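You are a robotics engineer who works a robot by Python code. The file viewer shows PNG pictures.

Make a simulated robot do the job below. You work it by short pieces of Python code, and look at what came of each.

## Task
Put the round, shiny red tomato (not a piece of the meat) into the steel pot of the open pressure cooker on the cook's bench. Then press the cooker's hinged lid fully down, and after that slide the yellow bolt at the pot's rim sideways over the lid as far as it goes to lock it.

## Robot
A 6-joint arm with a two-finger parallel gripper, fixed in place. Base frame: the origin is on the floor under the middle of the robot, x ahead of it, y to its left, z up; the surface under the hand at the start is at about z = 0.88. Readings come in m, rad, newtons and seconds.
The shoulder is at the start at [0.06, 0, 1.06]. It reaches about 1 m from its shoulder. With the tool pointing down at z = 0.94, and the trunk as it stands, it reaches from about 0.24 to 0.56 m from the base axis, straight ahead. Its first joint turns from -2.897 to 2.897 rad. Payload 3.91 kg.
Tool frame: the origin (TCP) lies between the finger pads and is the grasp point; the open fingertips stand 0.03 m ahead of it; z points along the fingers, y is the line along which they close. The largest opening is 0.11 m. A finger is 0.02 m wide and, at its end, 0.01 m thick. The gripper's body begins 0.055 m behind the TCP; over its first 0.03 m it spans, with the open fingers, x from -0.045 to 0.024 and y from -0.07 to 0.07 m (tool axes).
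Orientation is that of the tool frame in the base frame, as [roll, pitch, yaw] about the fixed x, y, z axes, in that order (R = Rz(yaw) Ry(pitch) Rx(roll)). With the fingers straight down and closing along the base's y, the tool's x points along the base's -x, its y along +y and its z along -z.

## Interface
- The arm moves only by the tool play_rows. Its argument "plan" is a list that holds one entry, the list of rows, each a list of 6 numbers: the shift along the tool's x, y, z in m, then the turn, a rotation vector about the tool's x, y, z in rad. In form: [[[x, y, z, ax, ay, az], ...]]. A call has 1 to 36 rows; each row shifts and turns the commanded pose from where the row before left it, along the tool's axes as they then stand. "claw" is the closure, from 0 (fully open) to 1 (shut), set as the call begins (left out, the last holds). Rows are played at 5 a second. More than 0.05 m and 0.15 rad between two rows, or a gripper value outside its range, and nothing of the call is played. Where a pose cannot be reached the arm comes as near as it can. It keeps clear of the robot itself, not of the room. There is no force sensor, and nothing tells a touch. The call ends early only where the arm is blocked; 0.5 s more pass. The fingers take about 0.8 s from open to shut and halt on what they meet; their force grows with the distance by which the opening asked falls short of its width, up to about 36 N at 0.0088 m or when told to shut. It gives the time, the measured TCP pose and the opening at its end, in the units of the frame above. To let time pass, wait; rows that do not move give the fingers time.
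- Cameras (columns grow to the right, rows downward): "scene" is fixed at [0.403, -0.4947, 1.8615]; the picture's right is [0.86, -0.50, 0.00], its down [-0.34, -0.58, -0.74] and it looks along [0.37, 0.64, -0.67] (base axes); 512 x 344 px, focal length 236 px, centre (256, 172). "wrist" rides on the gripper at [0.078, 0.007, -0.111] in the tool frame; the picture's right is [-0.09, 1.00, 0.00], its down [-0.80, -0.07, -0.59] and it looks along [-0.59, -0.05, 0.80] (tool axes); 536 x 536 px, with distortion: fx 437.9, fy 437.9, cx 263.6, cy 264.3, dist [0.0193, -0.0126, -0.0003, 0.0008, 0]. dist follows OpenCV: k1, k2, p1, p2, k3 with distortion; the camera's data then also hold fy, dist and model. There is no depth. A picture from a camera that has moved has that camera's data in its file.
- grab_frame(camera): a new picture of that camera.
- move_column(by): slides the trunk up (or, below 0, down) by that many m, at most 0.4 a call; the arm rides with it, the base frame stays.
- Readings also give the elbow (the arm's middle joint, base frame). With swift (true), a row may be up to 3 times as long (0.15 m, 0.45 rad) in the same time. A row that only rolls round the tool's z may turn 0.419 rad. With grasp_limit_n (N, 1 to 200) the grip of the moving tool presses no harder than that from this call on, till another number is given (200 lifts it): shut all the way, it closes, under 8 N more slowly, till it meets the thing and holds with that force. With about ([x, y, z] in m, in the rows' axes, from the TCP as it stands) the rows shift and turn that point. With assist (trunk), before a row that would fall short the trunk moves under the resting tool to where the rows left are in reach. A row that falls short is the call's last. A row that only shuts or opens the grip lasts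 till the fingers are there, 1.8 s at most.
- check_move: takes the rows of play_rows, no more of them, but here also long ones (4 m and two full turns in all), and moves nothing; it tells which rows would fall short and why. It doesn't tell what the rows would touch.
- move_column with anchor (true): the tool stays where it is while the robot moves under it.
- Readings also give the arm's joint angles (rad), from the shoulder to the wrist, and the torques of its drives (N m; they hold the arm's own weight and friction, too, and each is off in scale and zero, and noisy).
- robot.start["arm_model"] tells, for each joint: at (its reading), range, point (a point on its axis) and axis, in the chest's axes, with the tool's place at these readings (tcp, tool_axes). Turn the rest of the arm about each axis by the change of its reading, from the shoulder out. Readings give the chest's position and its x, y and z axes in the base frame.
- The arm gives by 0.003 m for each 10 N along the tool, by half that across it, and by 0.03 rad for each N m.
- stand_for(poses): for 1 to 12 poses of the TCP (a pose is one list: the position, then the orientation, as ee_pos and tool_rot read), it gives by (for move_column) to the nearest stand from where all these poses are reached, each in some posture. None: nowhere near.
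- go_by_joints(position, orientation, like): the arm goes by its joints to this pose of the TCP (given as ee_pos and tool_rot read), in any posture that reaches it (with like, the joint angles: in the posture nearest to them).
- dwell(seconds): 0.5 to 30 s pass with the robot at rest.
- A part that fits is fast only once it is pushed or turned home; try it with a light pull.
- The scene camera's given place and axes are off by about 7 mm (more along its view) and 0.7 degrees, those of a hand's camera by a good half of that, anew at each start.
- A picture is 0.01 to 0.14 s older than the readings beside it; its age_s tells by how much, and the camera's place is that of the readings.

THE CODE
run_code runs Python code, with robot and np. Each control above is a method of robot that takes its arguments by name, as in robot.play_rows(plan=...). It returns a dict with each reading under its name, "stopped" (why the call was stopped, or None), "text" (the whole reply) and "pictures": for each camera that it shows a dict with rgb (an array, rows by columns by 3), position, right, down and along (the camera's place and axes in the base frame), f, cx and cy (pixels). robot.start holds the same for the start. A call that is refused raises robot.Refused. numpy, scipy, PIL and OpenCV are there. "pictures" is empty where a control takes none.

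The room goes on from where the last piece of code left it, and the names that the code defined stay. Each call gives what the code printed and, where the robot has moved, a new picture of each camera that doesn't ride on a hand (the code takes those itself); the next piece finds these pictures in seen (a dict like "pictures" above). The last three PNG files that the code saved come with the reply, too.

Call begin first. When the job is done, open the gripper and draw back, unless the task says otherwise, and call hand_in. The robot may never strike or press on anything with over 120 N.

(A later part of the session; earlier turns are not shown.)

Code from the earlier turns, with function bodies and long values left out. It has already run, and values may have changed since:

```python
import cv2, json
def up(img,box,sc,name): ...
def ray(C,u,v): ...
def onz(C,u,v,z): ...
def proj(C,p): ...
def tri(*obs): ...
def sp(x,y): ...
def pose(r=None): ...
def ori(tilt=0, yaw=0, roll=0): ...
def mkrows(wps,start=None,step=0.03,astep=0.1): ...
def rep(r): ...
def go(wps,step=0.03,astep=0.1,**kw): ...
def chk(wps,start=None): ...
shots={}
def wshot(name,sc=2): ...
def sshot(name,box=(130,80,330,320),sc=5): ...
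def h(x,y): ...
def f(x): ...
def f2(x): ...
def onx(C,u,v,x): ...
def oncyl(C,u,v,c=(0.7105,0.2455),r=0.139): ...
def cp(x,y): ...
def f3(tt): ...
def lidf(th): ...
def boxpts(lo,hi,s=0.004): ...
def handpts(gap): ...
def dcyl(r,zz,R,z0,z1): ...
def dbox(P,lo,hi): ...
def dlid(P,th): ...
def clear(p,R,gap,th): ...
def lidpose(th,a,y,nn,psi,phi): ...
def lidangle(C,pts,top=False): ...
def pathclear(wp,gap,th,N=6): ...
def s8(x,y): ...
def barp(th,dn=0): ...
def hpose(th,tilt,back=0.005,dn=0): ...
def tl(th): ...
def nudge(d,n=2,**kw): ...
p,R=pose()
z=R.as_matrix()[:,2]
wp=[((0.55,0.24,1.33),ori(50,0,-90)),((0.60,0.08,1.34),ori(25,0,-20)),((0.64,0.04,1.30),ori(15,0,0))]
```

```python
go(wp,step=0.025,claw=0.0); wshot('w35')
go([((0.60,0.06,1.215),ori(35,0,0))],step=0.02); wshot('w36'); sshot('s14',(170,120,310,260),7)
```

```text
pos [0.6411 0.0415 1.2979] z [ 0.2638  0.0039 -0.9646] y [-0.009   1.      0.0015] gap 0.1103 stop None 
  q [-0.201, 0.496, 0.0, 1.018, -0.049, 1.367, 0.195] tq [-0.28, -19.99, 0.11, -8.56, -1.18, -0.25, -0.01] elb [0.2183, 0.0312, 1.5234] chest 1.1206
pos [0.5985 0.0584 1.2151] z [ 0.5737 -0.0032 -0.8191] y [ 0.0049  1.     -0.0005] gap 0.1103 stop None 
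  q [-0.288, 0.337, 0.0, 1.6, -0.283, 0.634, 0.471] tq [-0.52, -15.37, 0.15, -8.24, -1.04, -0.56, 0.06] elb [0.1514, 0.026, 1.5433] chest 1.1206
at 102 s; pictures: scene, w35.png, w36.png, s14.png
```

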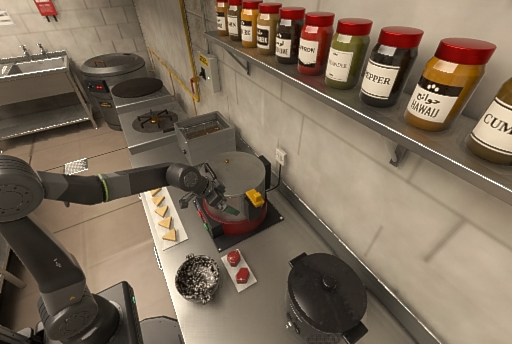

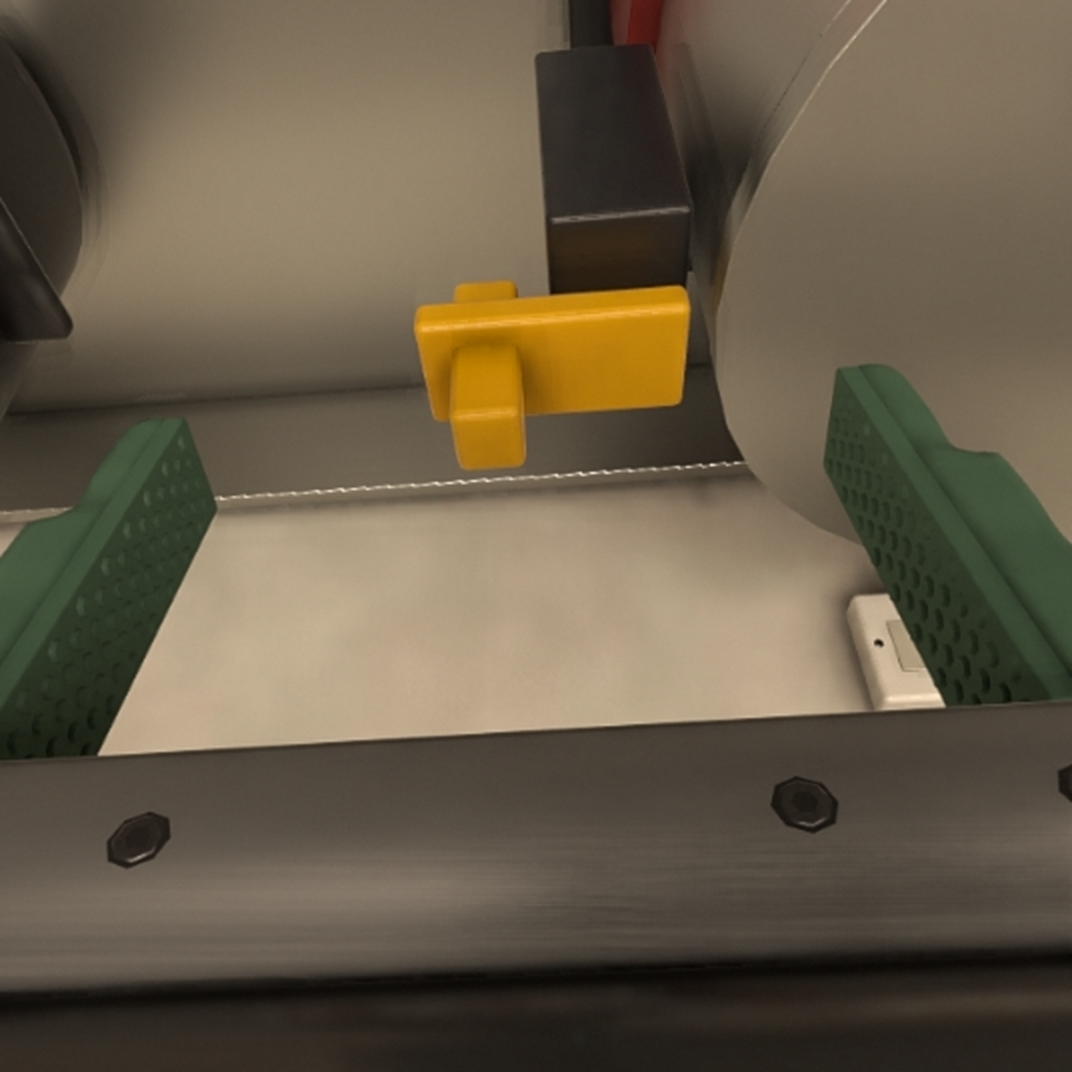

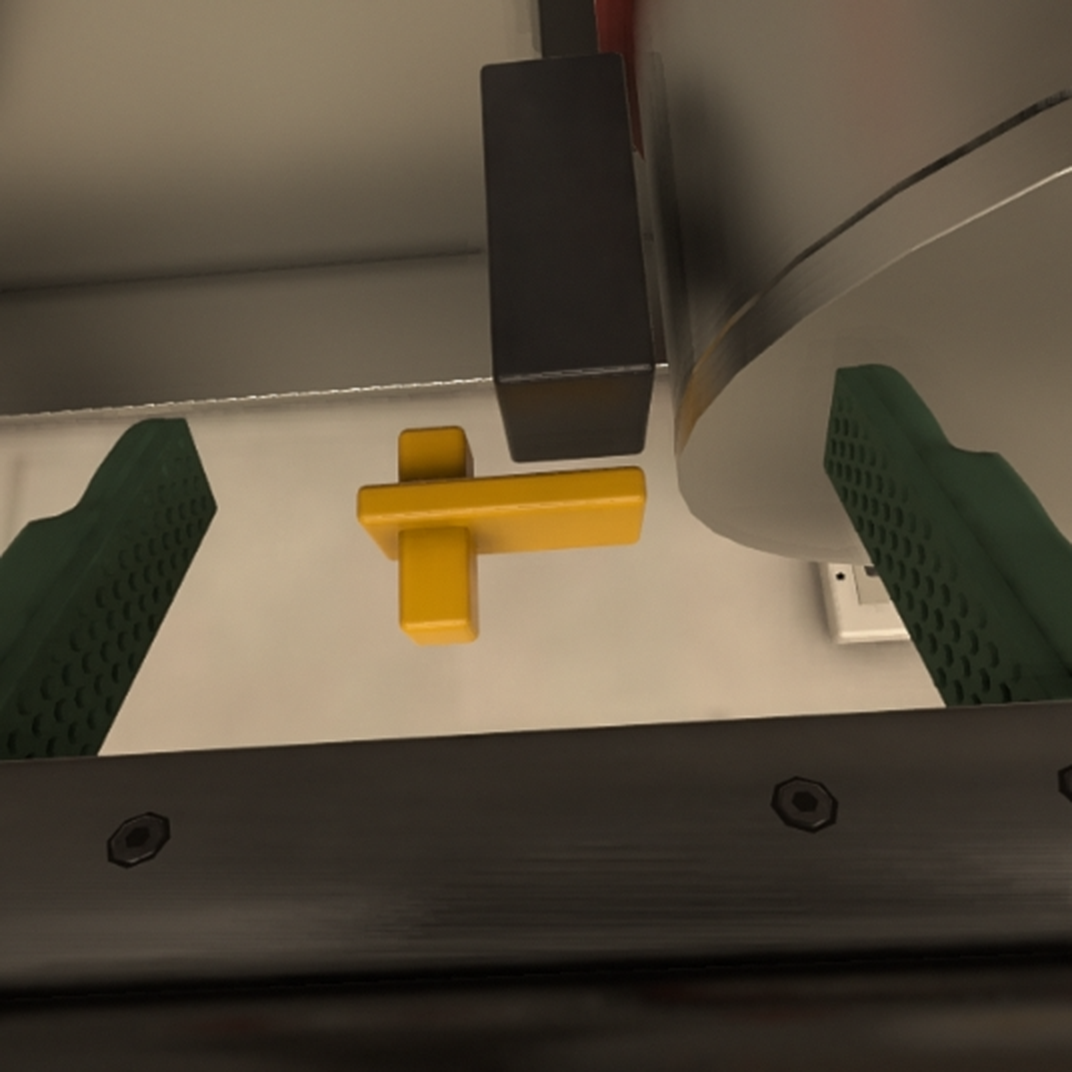

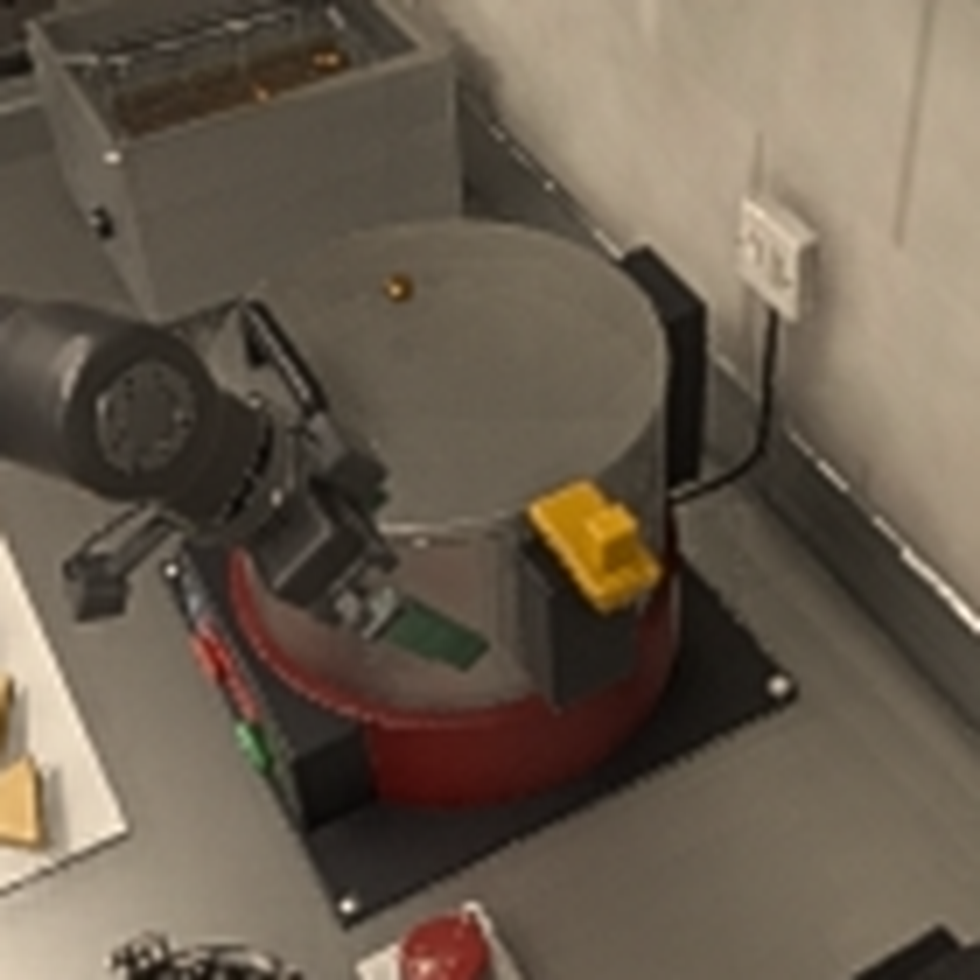

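```python
w35,w36=shots['w35'],shots['w36']
for nm,a,b in [('knob top front -y',(451,413),(400,625)),('knob top front +y',(524,408),(472,622)),('knob top back -y',(460,470),(415,644)),('knob top back +y',(525,465),(479,640)),('plate top front -y',(415,325),(358,518)),('plate top front +y',(690,304),(646,497)),('plate top back +y',(682,404),(640,542)),('plate bot front +y',(684,286),(641,466)),('block top front -y',(549,220),(496,379)),('block top front +y',(691,209),(654,368)),('stub bot front +y',(515,281),(462,426))]:
    print(nm,*tri((w35,*h(*a)),(w36,*h(*b))))
print(lidangle(w36,[(1068,168),(985,210),(905,252),(830,300),(765,348),(715,398),(690,440)],top=True),lidangle(w35,[(885,5),(830,70),(780,150),(740,225),(718,320),(730,430),(780,497),(850,538)],top=True))
```

```text
knob top front -y [0.7037 0.017  1.208 ] [0.0002, 0.0002]
knob top front +y [0.7032 0.0371 1.2087] [0.0004, 0.0004]
knob top back -y [0.7263 0.0165 1.2089] [0.0001, 0.0001]
knob top back +y [0.7259 0.0359 1.209 ] [0.0002, 0.0002]
plate top front -y [0.6957 0.0069 1.1788] [0.0001, 0.0001]
plate top front +y [0.6959 0.0865 1.1787] [0.0, 0.0]
plate top back +y [0.7345 0.0866 1.1794] [0.0001, 0.0001]
plate bot front +y [0.6966 0.086  1.1692] [0.0001, 0.0001]
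block top front -y [0.6876 0.0477 1.1435] [0.0002, 0.0002]
block top front +y [0.6876 0.0912 1.1441] [0.0002, 0.0002]
stub bot front +y [0.7048 0.0356 1.1489] [0.0003, 0.0003]
(np.float64(-0.1999999999999975), np.float64(1.1638709650845926)) (np.float64(1.3999999999999995), np.float64(1.6563151890899275))
at 102 s; pictures: none, as the robot has not moved
```

```python
Rb=ori(15,0,0); zb=Rb.as_matrix()[:,2]
tip=np.array([0.714,0.028,1.187]); pb=tip-0.03*zb
wp=[((0.64,0.035,1.29),ori(20)),(pb-0.05*zb,Rb)]
chk(wp+[(pb,Rb),(pb+[0,0.08,0],Rb)])
go(wp,step=0.02,claw=1-0.042/0.11); wshot('w37')
go([(pb,Rb)],step=0.008); wshot('w38'); sshot('s15',(170,120,310,260),7)
```

```text
every row is in reach
pos [0.6949 0.0261 1.2656] z [ 0.2561  0.003  -0.9666] y [-0.006   1.      0.0015] gap 0.0424 stop None 
  q [-0.157, 0.634, 0.0, 0.892, -0.038, 1.356, 0.155] tq [-0.61, -22.59, 0.42, -8.7, -1.17, -0.32, 0.04] elb [0.2714, 0.0306, 1.4967] chest 1.1206
pos [0.7074 0.0298 1.2148] z [ 0.2571  0.0004 -0.9664] y [0.0042 1.     0.0015] gap 0.0424 stop None 
  q [-0.161, 0.682, 0.0, 0.955, -0.044, 1.246, 0.173] tq [-0.08, -23.86, 0.13, -8.27, -1.07, -0.3, -0.02] elb [0.2895, 0.0367, 1.4851] chest 1.1206
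at 106 s; pictures: scene, w37.png, w38.png, s15.png
```

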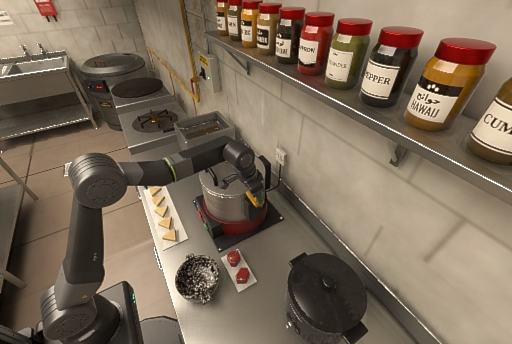

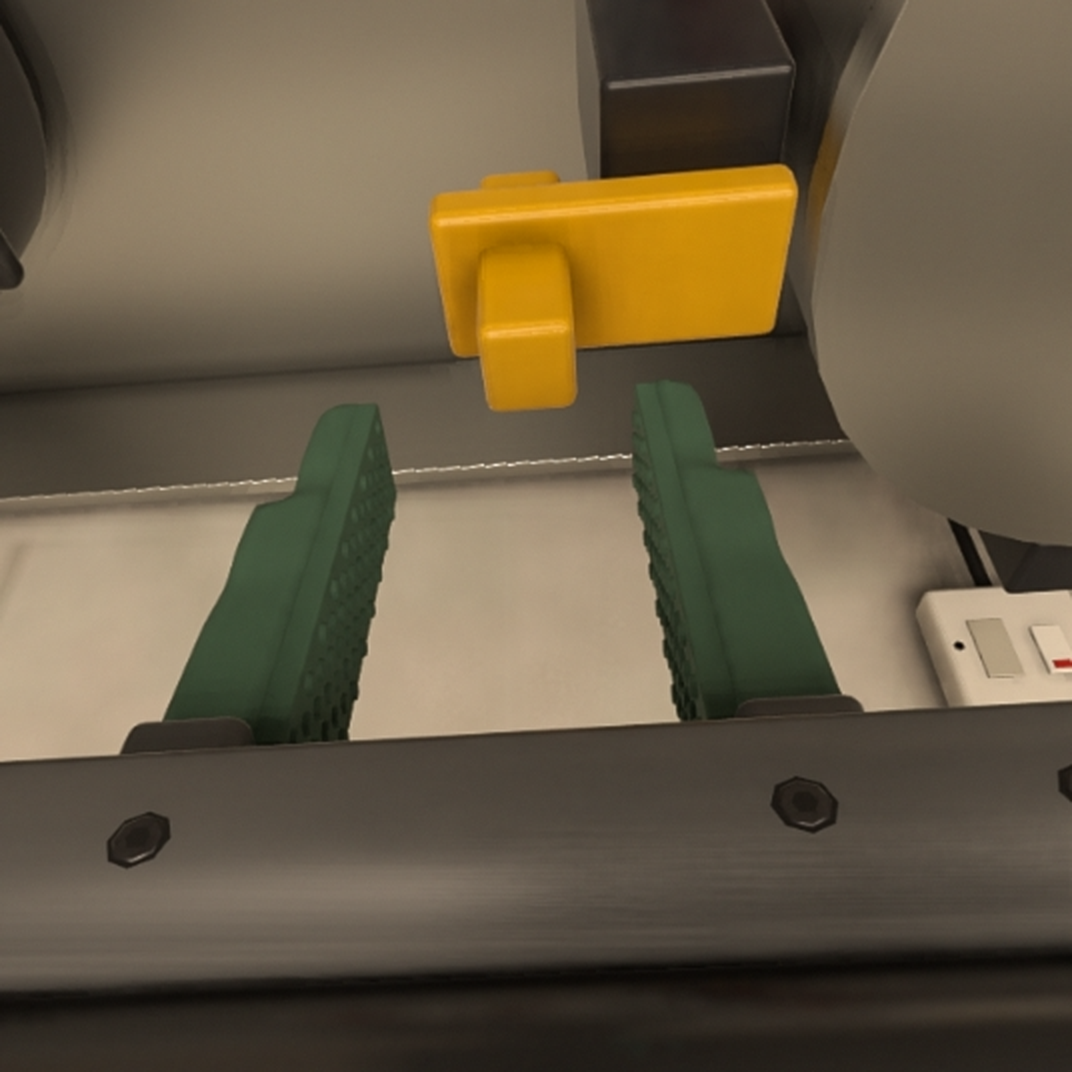

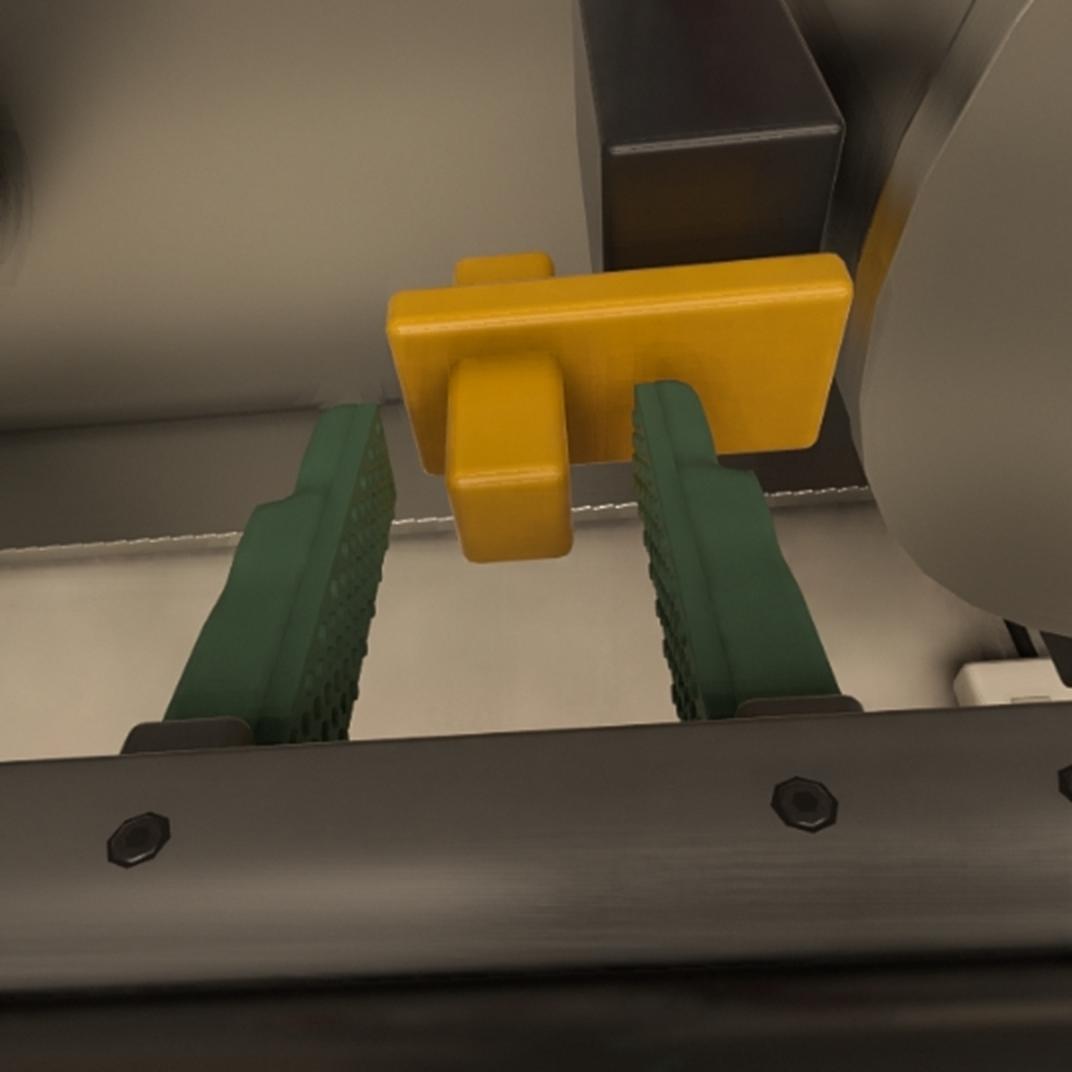

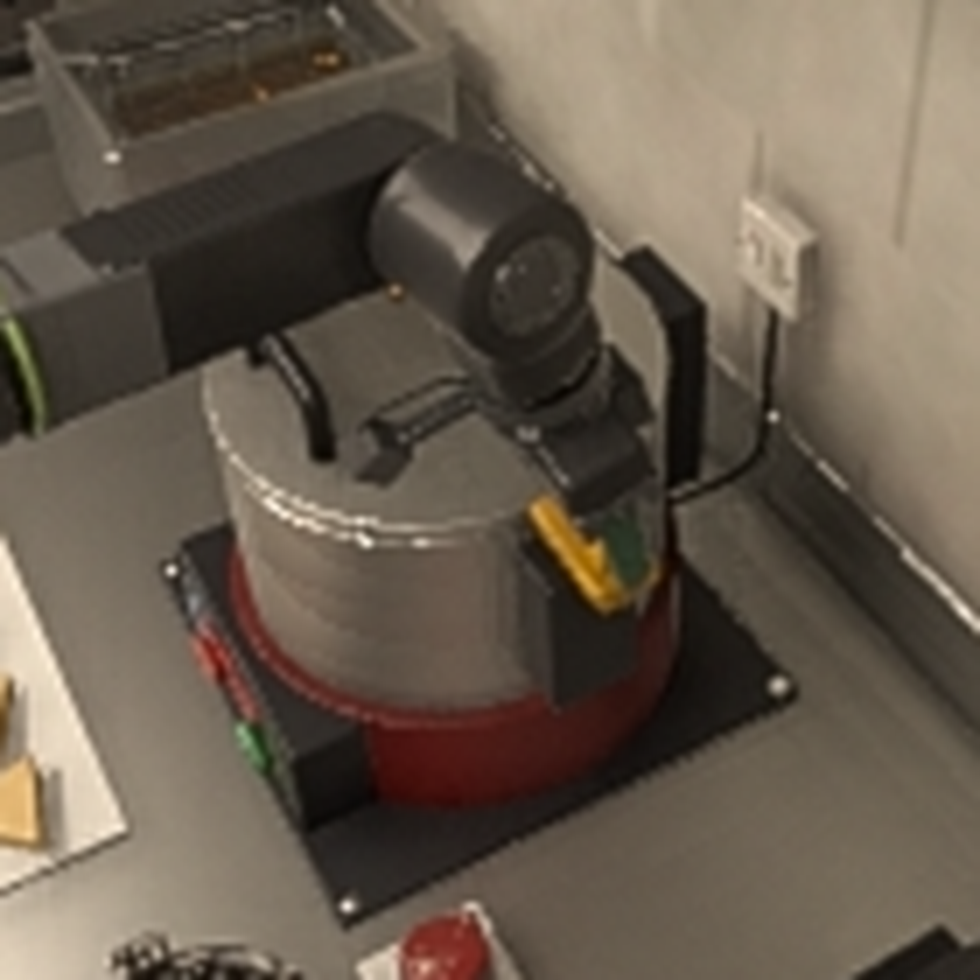

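```python
r=robot.play_rows(plan=[[[0]*6]*3],claw=1-0.027/0.11); rep(r)
for i in range(16):
    r=nudge([0,0.005,0])
    if abs(r['joint torques'][0])>11 or r['stopped']: break
wshot('w39'); sshot('s16',(170,120,310,260),7)
```

```text
pos [0.7071 0.0297 1.2146] z [ 0.2571  0.0004 -0.9664] y [0.0042 1.     0.0015] gap 0.0265 stop None 
  q [-0.161, 0.682, 0.0, 0.955, -0.044, 1.246, 0.173] tq [-0.05, -23.35, 0.33, -8.45, -1.09, -0.25, 0.01] elb [0.2895, 0.0367, 1.4851] chest 1.1206
pos [0.7057 0.0346 1.2151] z [ 0.2571 -0.0018 -0.9664] y [ 0.0047  1.     -0.0006] gap 0.0268 stop None 
  q [-0.169, 0.682, 0.0, 0.955, -0.047, 1.248, 0.182] tq [-1.25, -23.61, 0.12, -8.91, -0.77, -0.38, 0.01] elb [0.2887, 0.0389, 1.4843] chest 1.1206
pos [0.7055 0.0391 1.2151] z [ 0.2571 -0.0013 -0.9664] y [ 0.0027  1.     -0.0006] gap 0.0269 stop None 
  q [-0.178, 0.682, 0.0, 0.955, -0.049, 1.246, 0.192] tq [-1.68, -24.31, 0.24, -8.52, -0.69, -0.21, -0.01] elb [0.2869, 0.0431, 1.4839] chest 1.1201
pos [0.707  0.0447 1.2148] z [ 0.2551 -0.0018 -0.9669] y [ 0.0047  1.     -0.0006] gap 0.0266 stop None 
  q [-0.185, 0.686, 0.0, 0.951, -0.051, 1.25, 0.199] tq [-0.95, -22.85, 0.31, -9.42, -0.83, -0.48, 0.0] elb [0.2924, 0.0423, 1.4846] chest 1.1201
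pos [0.7064 0.0503 1.216 ] z [ 0.258  -0.0038 -0.9661] y [ 0.0053  1.     -0.0025] gap 0.0268 stop None 
  q [-0.195, 0.686, 0.0, 0.953, -0.054, 1.246, 0.208] tq [-1.33, -22.53, 0.19, -7.96, -0.62, -0.23, 0.08] elb [0.2879, 0.0442, 1.4851] chest 1.1201
pos [0.706  0.0548 1.2148] z [ 0.258  -0.0018 -0.9661] y [ 0.0047  1.     -0.0006] gap 0.0268 stop None 
  q [-0.204, 0.686, 0.0, 0.953, -0.056, 1.246, 0.218] tq [-1.39, -23.39, 0.27, -8.25, -0.68, -0.19, 0.08] elb [0.2899, 0.0473, 1.4852] chest 1.1201
pos [0.7062 0.0604 1.2154] z [ 0.258  -0.0018 -0.9661] y [ 0.0047  1.     -0.0006] gap 0.0268 stop None 
  q [-0.211, 0.686, 0.0, 0.953, -0.059, 1.246, 0.227] tq [-1.3, -23.8, 0.03, -8.99, -0.74, -0.17, 0.0] elb [0.2881, 0.0488, 1.484] chest 1.1201
pos [0.7045 0.0658 1.2152] z [ 0.258  -0.0018 -0.9661] y [ 0.0047  1.     -0.0006] gap 0.0268 stop None 
  q [-0.222, 0.686, 0.0, 0.955, -0.061, 1.246, 0.236] tq [-1.3, -23.55, 0.39, -9.0, -0.69, -0.05, 0.04] elb [0.2892, 0.0494, 1.4851] chest 1.1201
pos [0.7059 0.069  1.2152] z [ 0.2571 -0.0018 -0.9664] y [ 0.0047  1.     -0.0006] gap 0.0268 stop None 
  q [-0.227, 0.689, 0.0, 0.949, -0.063, 1.25, 0.244] tq [-1.57, -23.28, 0.02, -9.66, -0.84, -0.54, 0.01] elb [0.2888, 0.0541, 1.485] chest 1.1201
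pos [0.7041 0.0724 1.2154] z [ 0.2571 -0.004  -0.9664] y [ 0.0063  1.     -0.0025] gap 0.0271 stop None 
  q [-0.234, 0.691, 0.0, 0.946, -0.065, 1.253, 0.251] tq [-2.77, -23.39, 0.13, -9.97, -0.46, -0.93, -0.02] elb [0.2887, 0.056, 1.4826] chest 1.1201
pos [0.706  0.075  1.2151] z [ 0.2551 -0.0043 -0.9669] y [ 0.0073  1.     -0.0025] gap 0.0281 stop None 
  q [-0.239, 0.695, 0.0, 0.942, -0.072, 1.257, 0.26] tq [-7.53, -23.59, 0.14, -11.07, 0.97, -1.58, -0.02] elb [0.2907, 0.0541, 1.4821] chest 1.12
pos [0.7061 0.0743 1.2146] z [ 0.255  -0.012  -0.9669] y [ 0.012   0.9999 -0.0093] gap 0.0291 stop None 
  q [-0.244, 0.695, 0.0, 0.942, -0.079, 1.257, 0.267] tq [-12.68, -24.09, 0.27, -10.24, 2.81, -1.67, 0.05] elb [0.2919, 0.057, 1.4826] chest 1.1201
at 115 s; pictures: scene, w39.png, s16.png
```

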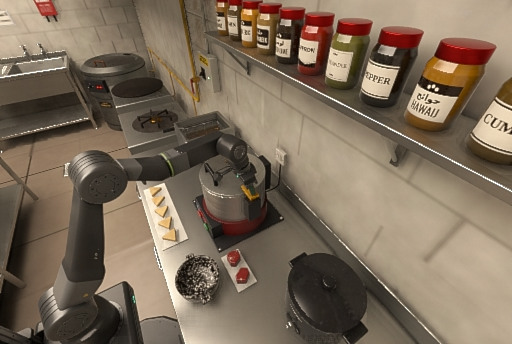

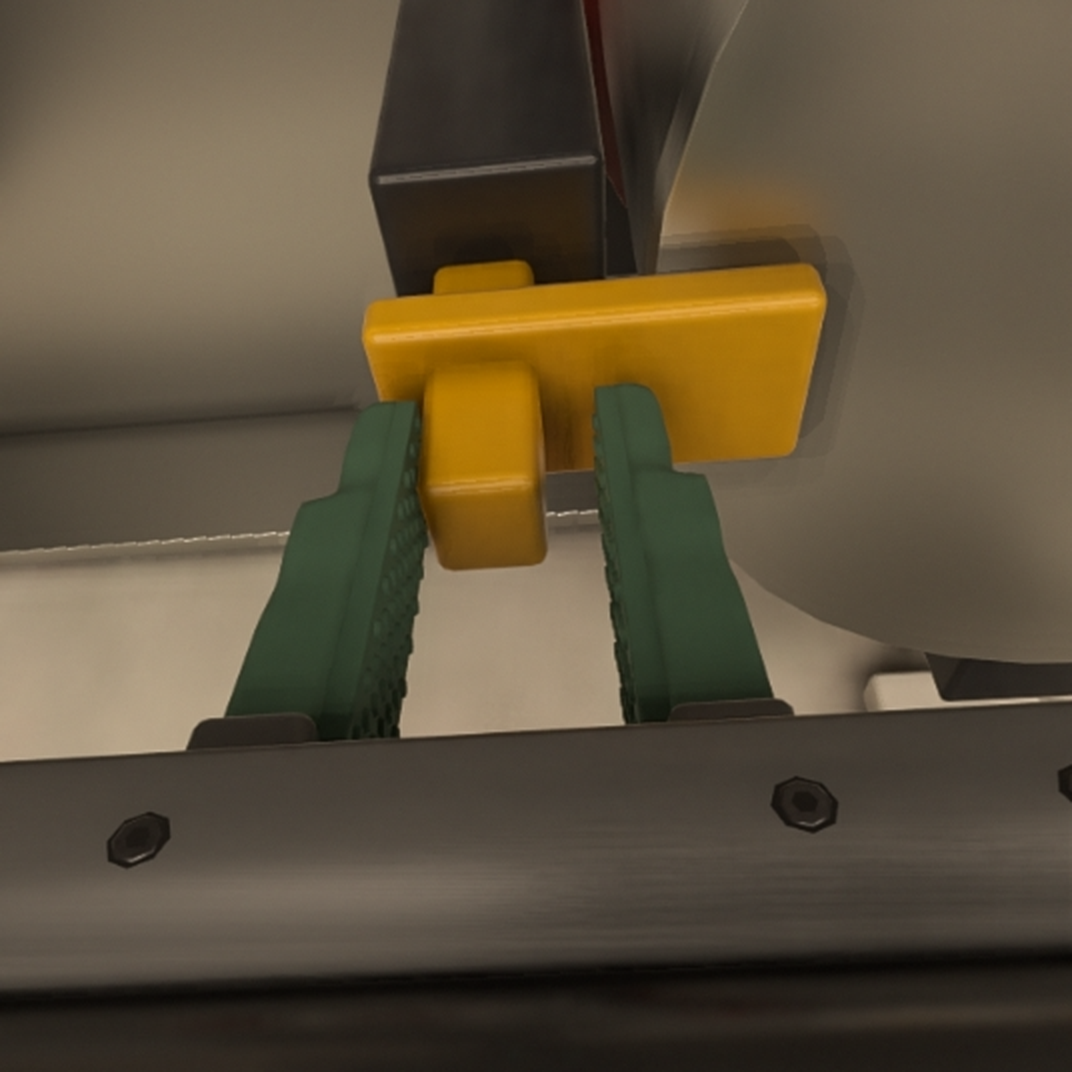

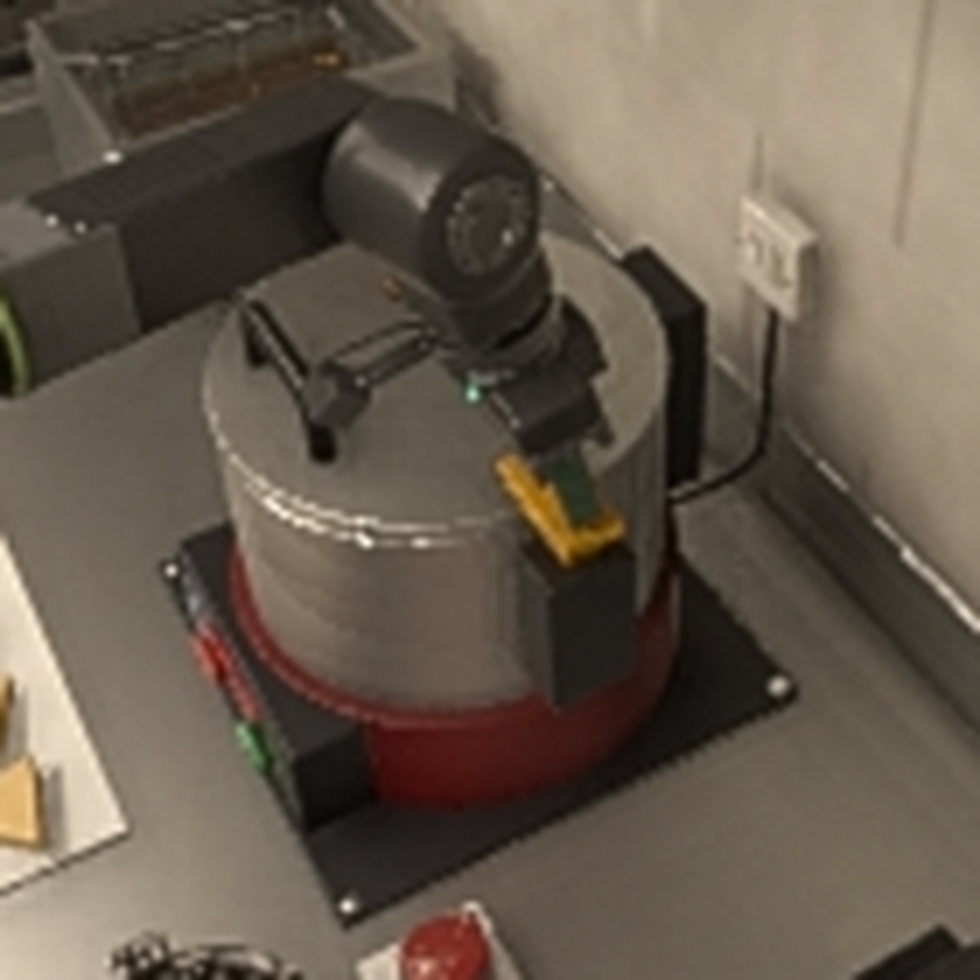

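```python
def boltmeas(C):
    im=C['rgb'].astype(int); hsv=cv2.cvtColor(C['rgb'],cv2.COLOR_RGB2HSV)
    m=(hsv[...,1]>200)&(hsv[...,0]>12)&(hsv[...,0]<30)&(hsv[...,2]>90)
    vs,us=np.nonzero(m); k=us>=us.max()-1
    return onz(C,us[k].mean()+0.5,vs[k].mean(),1.1787)
print('before',boltmeas(shots['w38']),'now',boltmeas(shots['w39']))
nudge([0,0.004,0]); C=wshot('w40'); print(boltmeas(C))
nudge([0,-0.0145,0],4); C=wshot('w41'); print(boltmeas(C))
```

```text
before [0.6883 0.0912 1.1787] now [0.6982 0.1268 1.1787]
pos [0.7042 0.0755 1.2148] z [ 0.255  -0.0143 -0.9668] y [ 0.0098  0.9999 -0.0122] gap 0.0306 stop None 
  q [-0.251, 0.696, 0.0, 0.942, -0.087, 1.257, 0.276] tq [-18.86, -22.13, 0.15, -10.95, 4.75, -2.45, 0.04] elb [0.2895, 0.0571, 1.4837] chest 1.1206
[0.6983 0.1276 1.1787]
pos [0.7053 0.076  1.214 ] z [ 0.26   -0.0006 -0.9656] y [0.0044 1.     0.0006] gap 0.0356 stop None 
  q [-0.236, 0.691, 0.0, 0.948, -0.065, 1.246, 0.253] tq [-0.29, -23.58, 0.14, -8.64, -1.15, -0.21, -0.04] elb [0.2895, 0.0565, 1.4841] chest 1.12
[0.698  0.1252 1.1787]
at 118 s; pictures: scene, w40.png, w41.png
```

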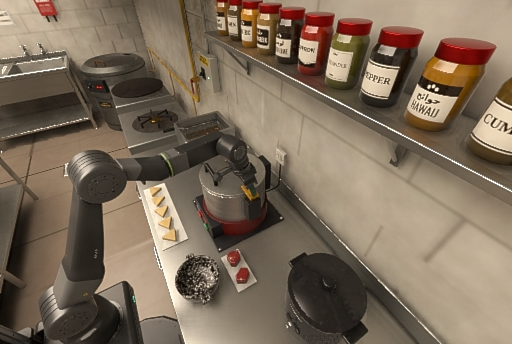

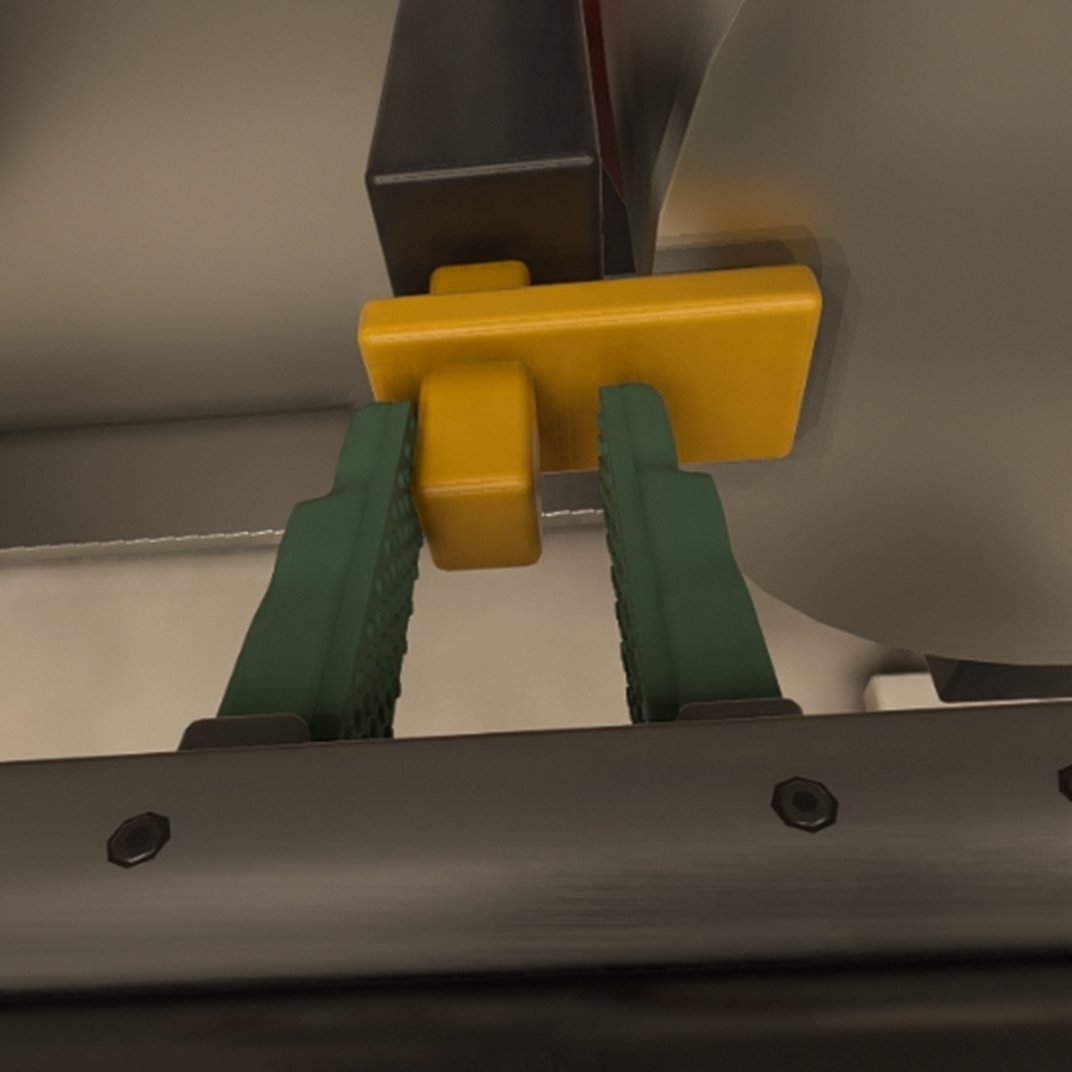

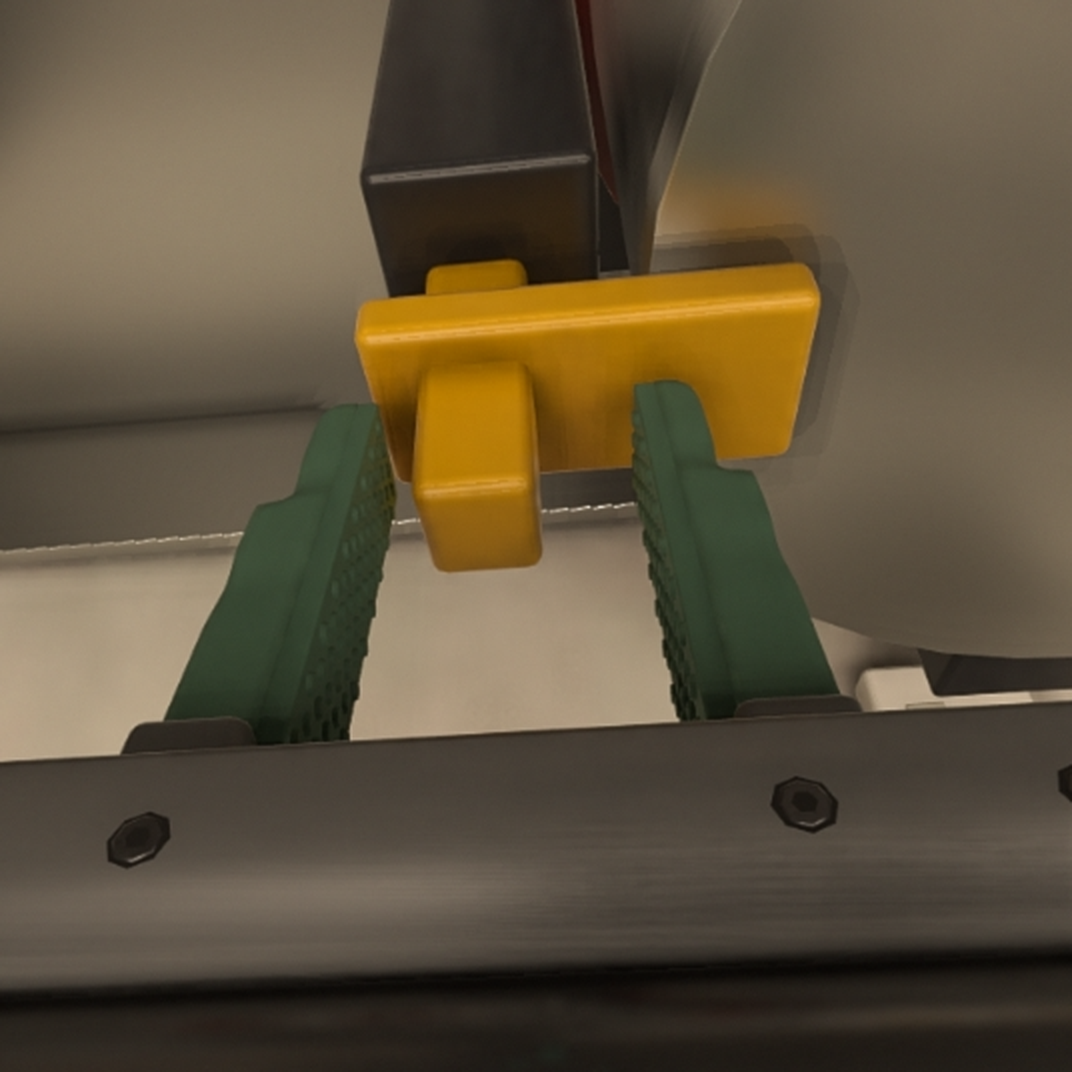

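```python
r=robot.play_rows(plan=[[[0]*6]*3],claw=1-0.055/0.11); rep(r)
p,R=pose()
go([(p-0.07*zb,Rb)],step=0.015)
go([((0.60,0.06,1.29),ori(30)),((0.58,0.06,1.22),ori(38))],step=0.02,claw=0.0); C=wshot('w42'); print(boltmeas(C))
go([((0.47,0.16,1.28),ori(25))],step=0.02); wshot('w43'); sshot('s17')
```

```text
pos [0.7051 0.0735 1.2145] z [ 0.259  -0.0023 -0.9659] y [ 0.0067  1.     -0.0006] gap 0.0547 stop None 
  q [-0.236, 0.689, 0.0, 0.949, -0.066, 1.248, 0.255] tq [0.34, -23.93, 0.23, -8.67, -1.04, -0.29, -0.04] elb [0.2869, 0.0552, 1.4848] chest 1.12
pos [0.6869 0.0743 1.2808] z [ 0.2581 -0.0007 -0.9661] y [-0.0032  1.     -0.0015] gap 0.0547 stop None 
  q [-0.243, 0.623, 0.0, 0.871, -0.063, 1.393, 0.243] tq [0.51, -21.75, 0.49, -9.09, -1.04, -0.22, -0.05] elb [0.2634, 0.0463, 1.5001] chest 1.12
pos [0.5803 0.0604 1.2227] z [ 0.6202  0.0022 -0.7844] y [-0.003   1.      0.0005] gap 0.11 stop None 
  q [-0.304, 0.279, 0.0, 1.682, -0.347, 0.562, 0.538] tq [-0.54, -12.99, 0.42, -8.32, -1.0, -0.48, -0.07] elb [0.1291, 0.0191, 1.5475] chest 1.1195
[0.6876 0.1238 1.1787]
pos [0.4702 0.1613 1.2798] z [ 0.4205 -0.001  -0.9073] y [0.0075 1.     0.0024] gap 0.11 stop None 
  q [-0.637, 0.129, 0.0, 1.599, -0.29, 1.075, 0.74] tq [0.37, -10.0, 0.39, -9.16, -1.12, -0.42, -0.06] elb [0.0626, 0.0022, 1.551] chest 1.1195
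at 126 s; pictures: scene, w42.png, w43.png, s17.png
```

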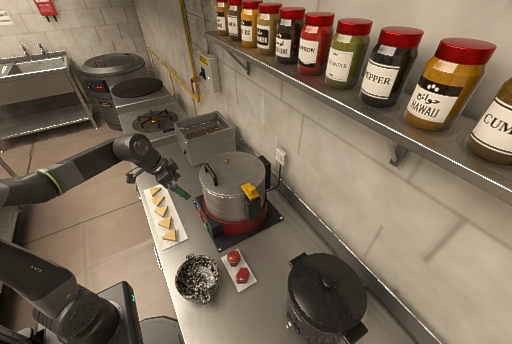

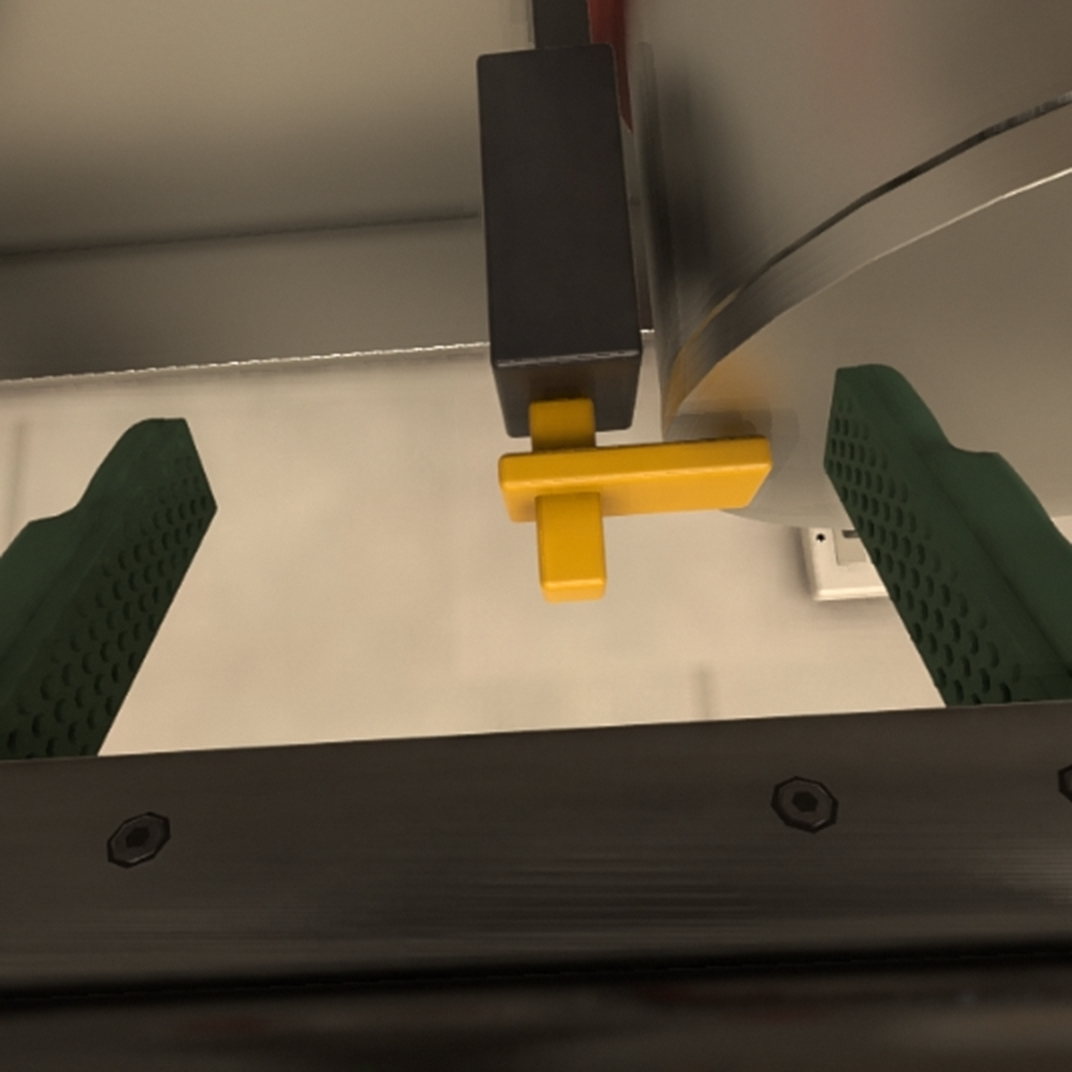

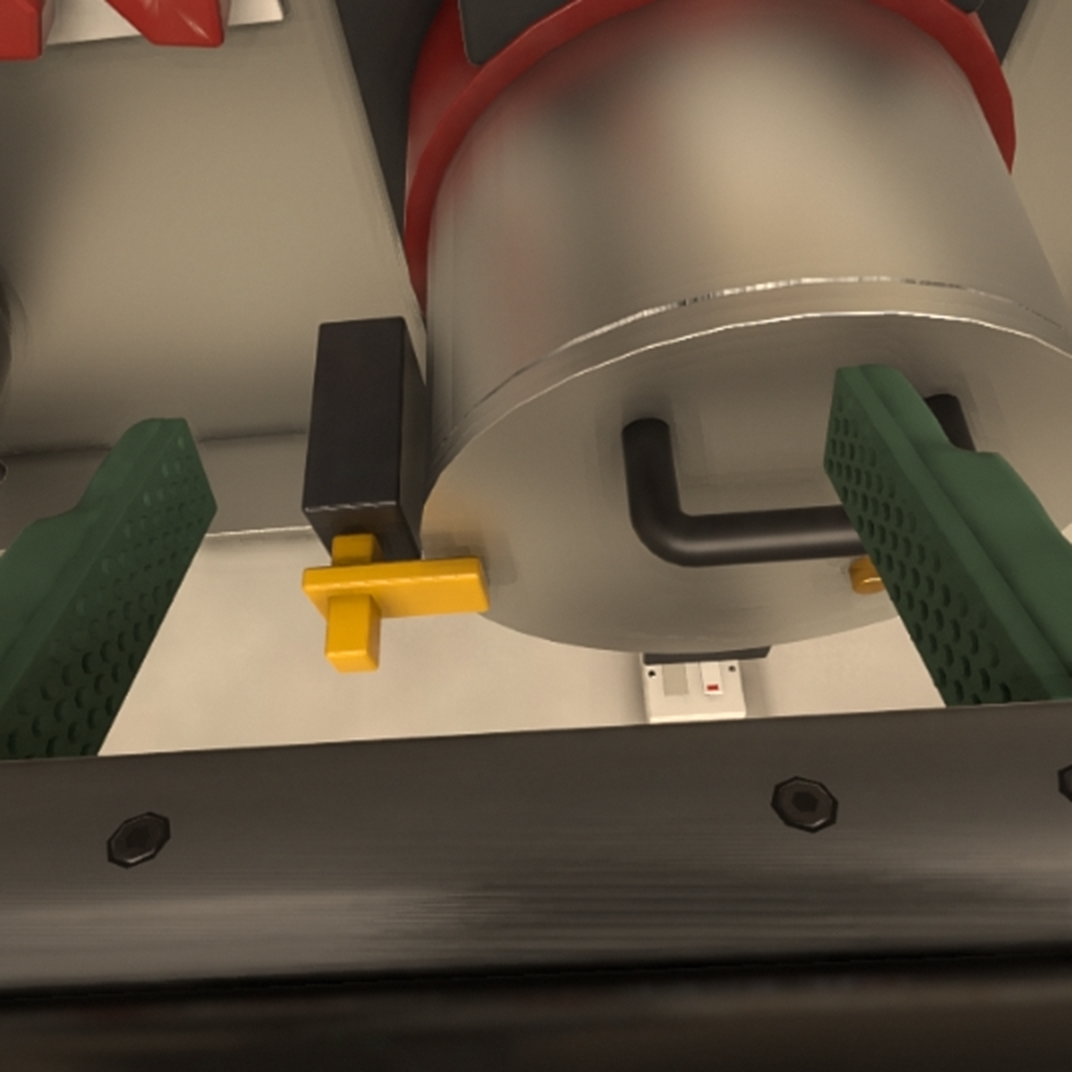

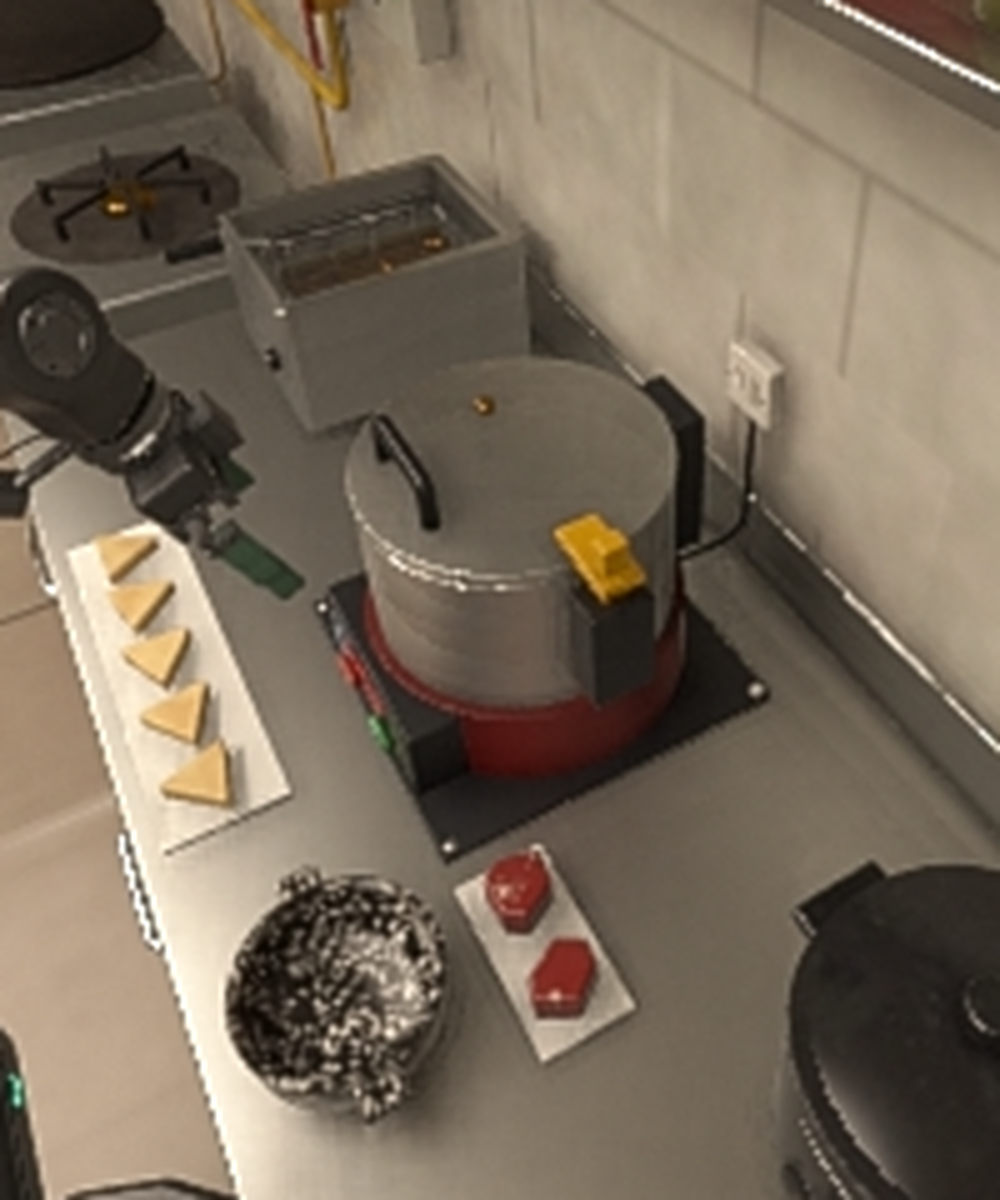

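```python
print('plate tip',tri((shots['w42'],*h(772,466)),(shots['w43'],*h(485,578))),'(was y=0.0865)')
go([((0.38,0.05,1.30),ori(10))],step=0.025)
r=robot.dwell(seconds=2); rep(r)
C=sshot('s18',(60,60,400,344),3)
```

```text
plate tip (array([0.6997, 0.1272, 1.1787]), [0.0005, 0.0005]) (was y=0.0865)
pos [0.3818 0.0495 1.2993] z [ 0.178   0.0026 -0.984 ] y [-0.0059  1.      0.0016] gap 0.11 stop None 
  q [-0.398, -0.066, 0.0, 1.635, -0.068, 1.408, 0.4] tq [0.42, -5.11, -0.1, -8.82, -1.05, -0.21, -0.08] elb [-0.0119, -0.0288, 1.5473] chest 1.1194
pos [0.3819 0.0494 1.2993] z [ 0.178   0.0026 -0.984 ] y [-0.0059  1.      0.0016] gap 0.11 stop None 
  q [-0.398, -0.066, 0.0, 1.635, -0.068, 1.408, 0.4] tq [-0.06, -5.8, 0.35, -8.6, -1.08, -0.14, 0.03] elb [-0.0119, -0.0288, 1.5473] chest 1.1194
at 130 s; pictures: scene, s18.png
```

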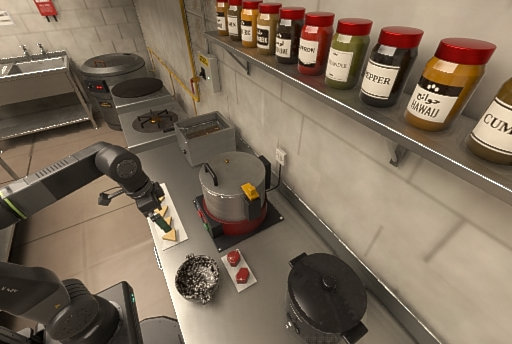

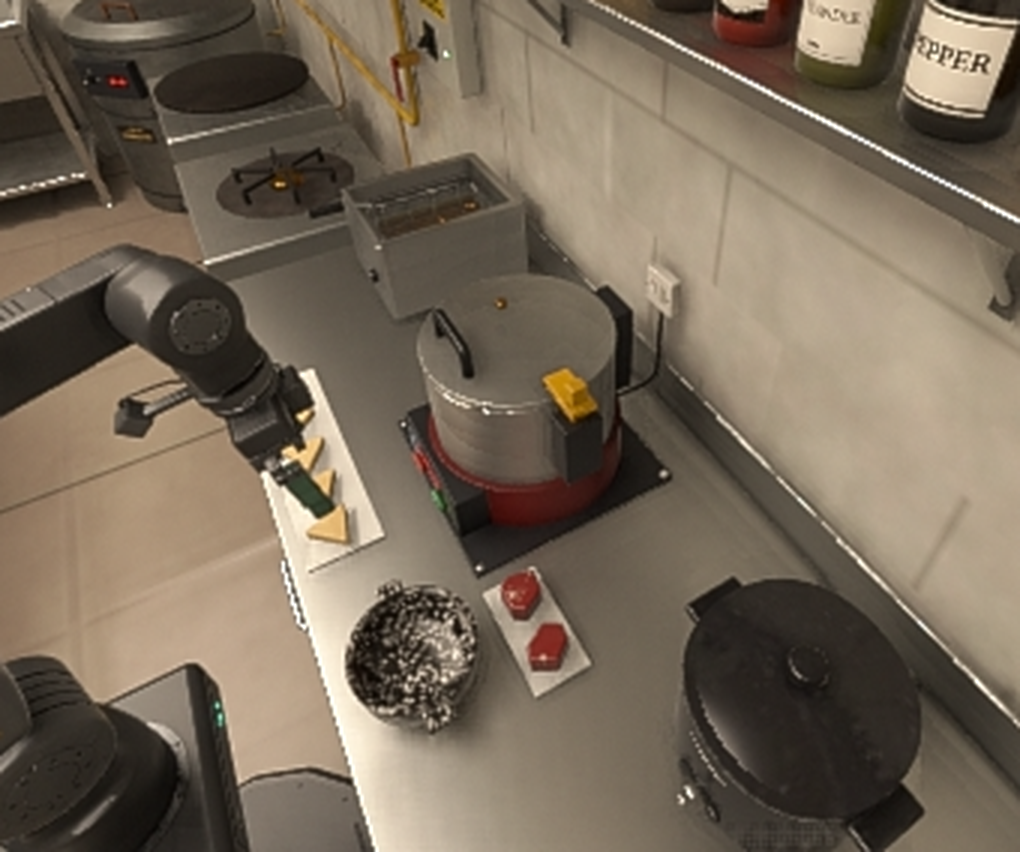

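Request:
hand_in()

```text
Handed in.
```

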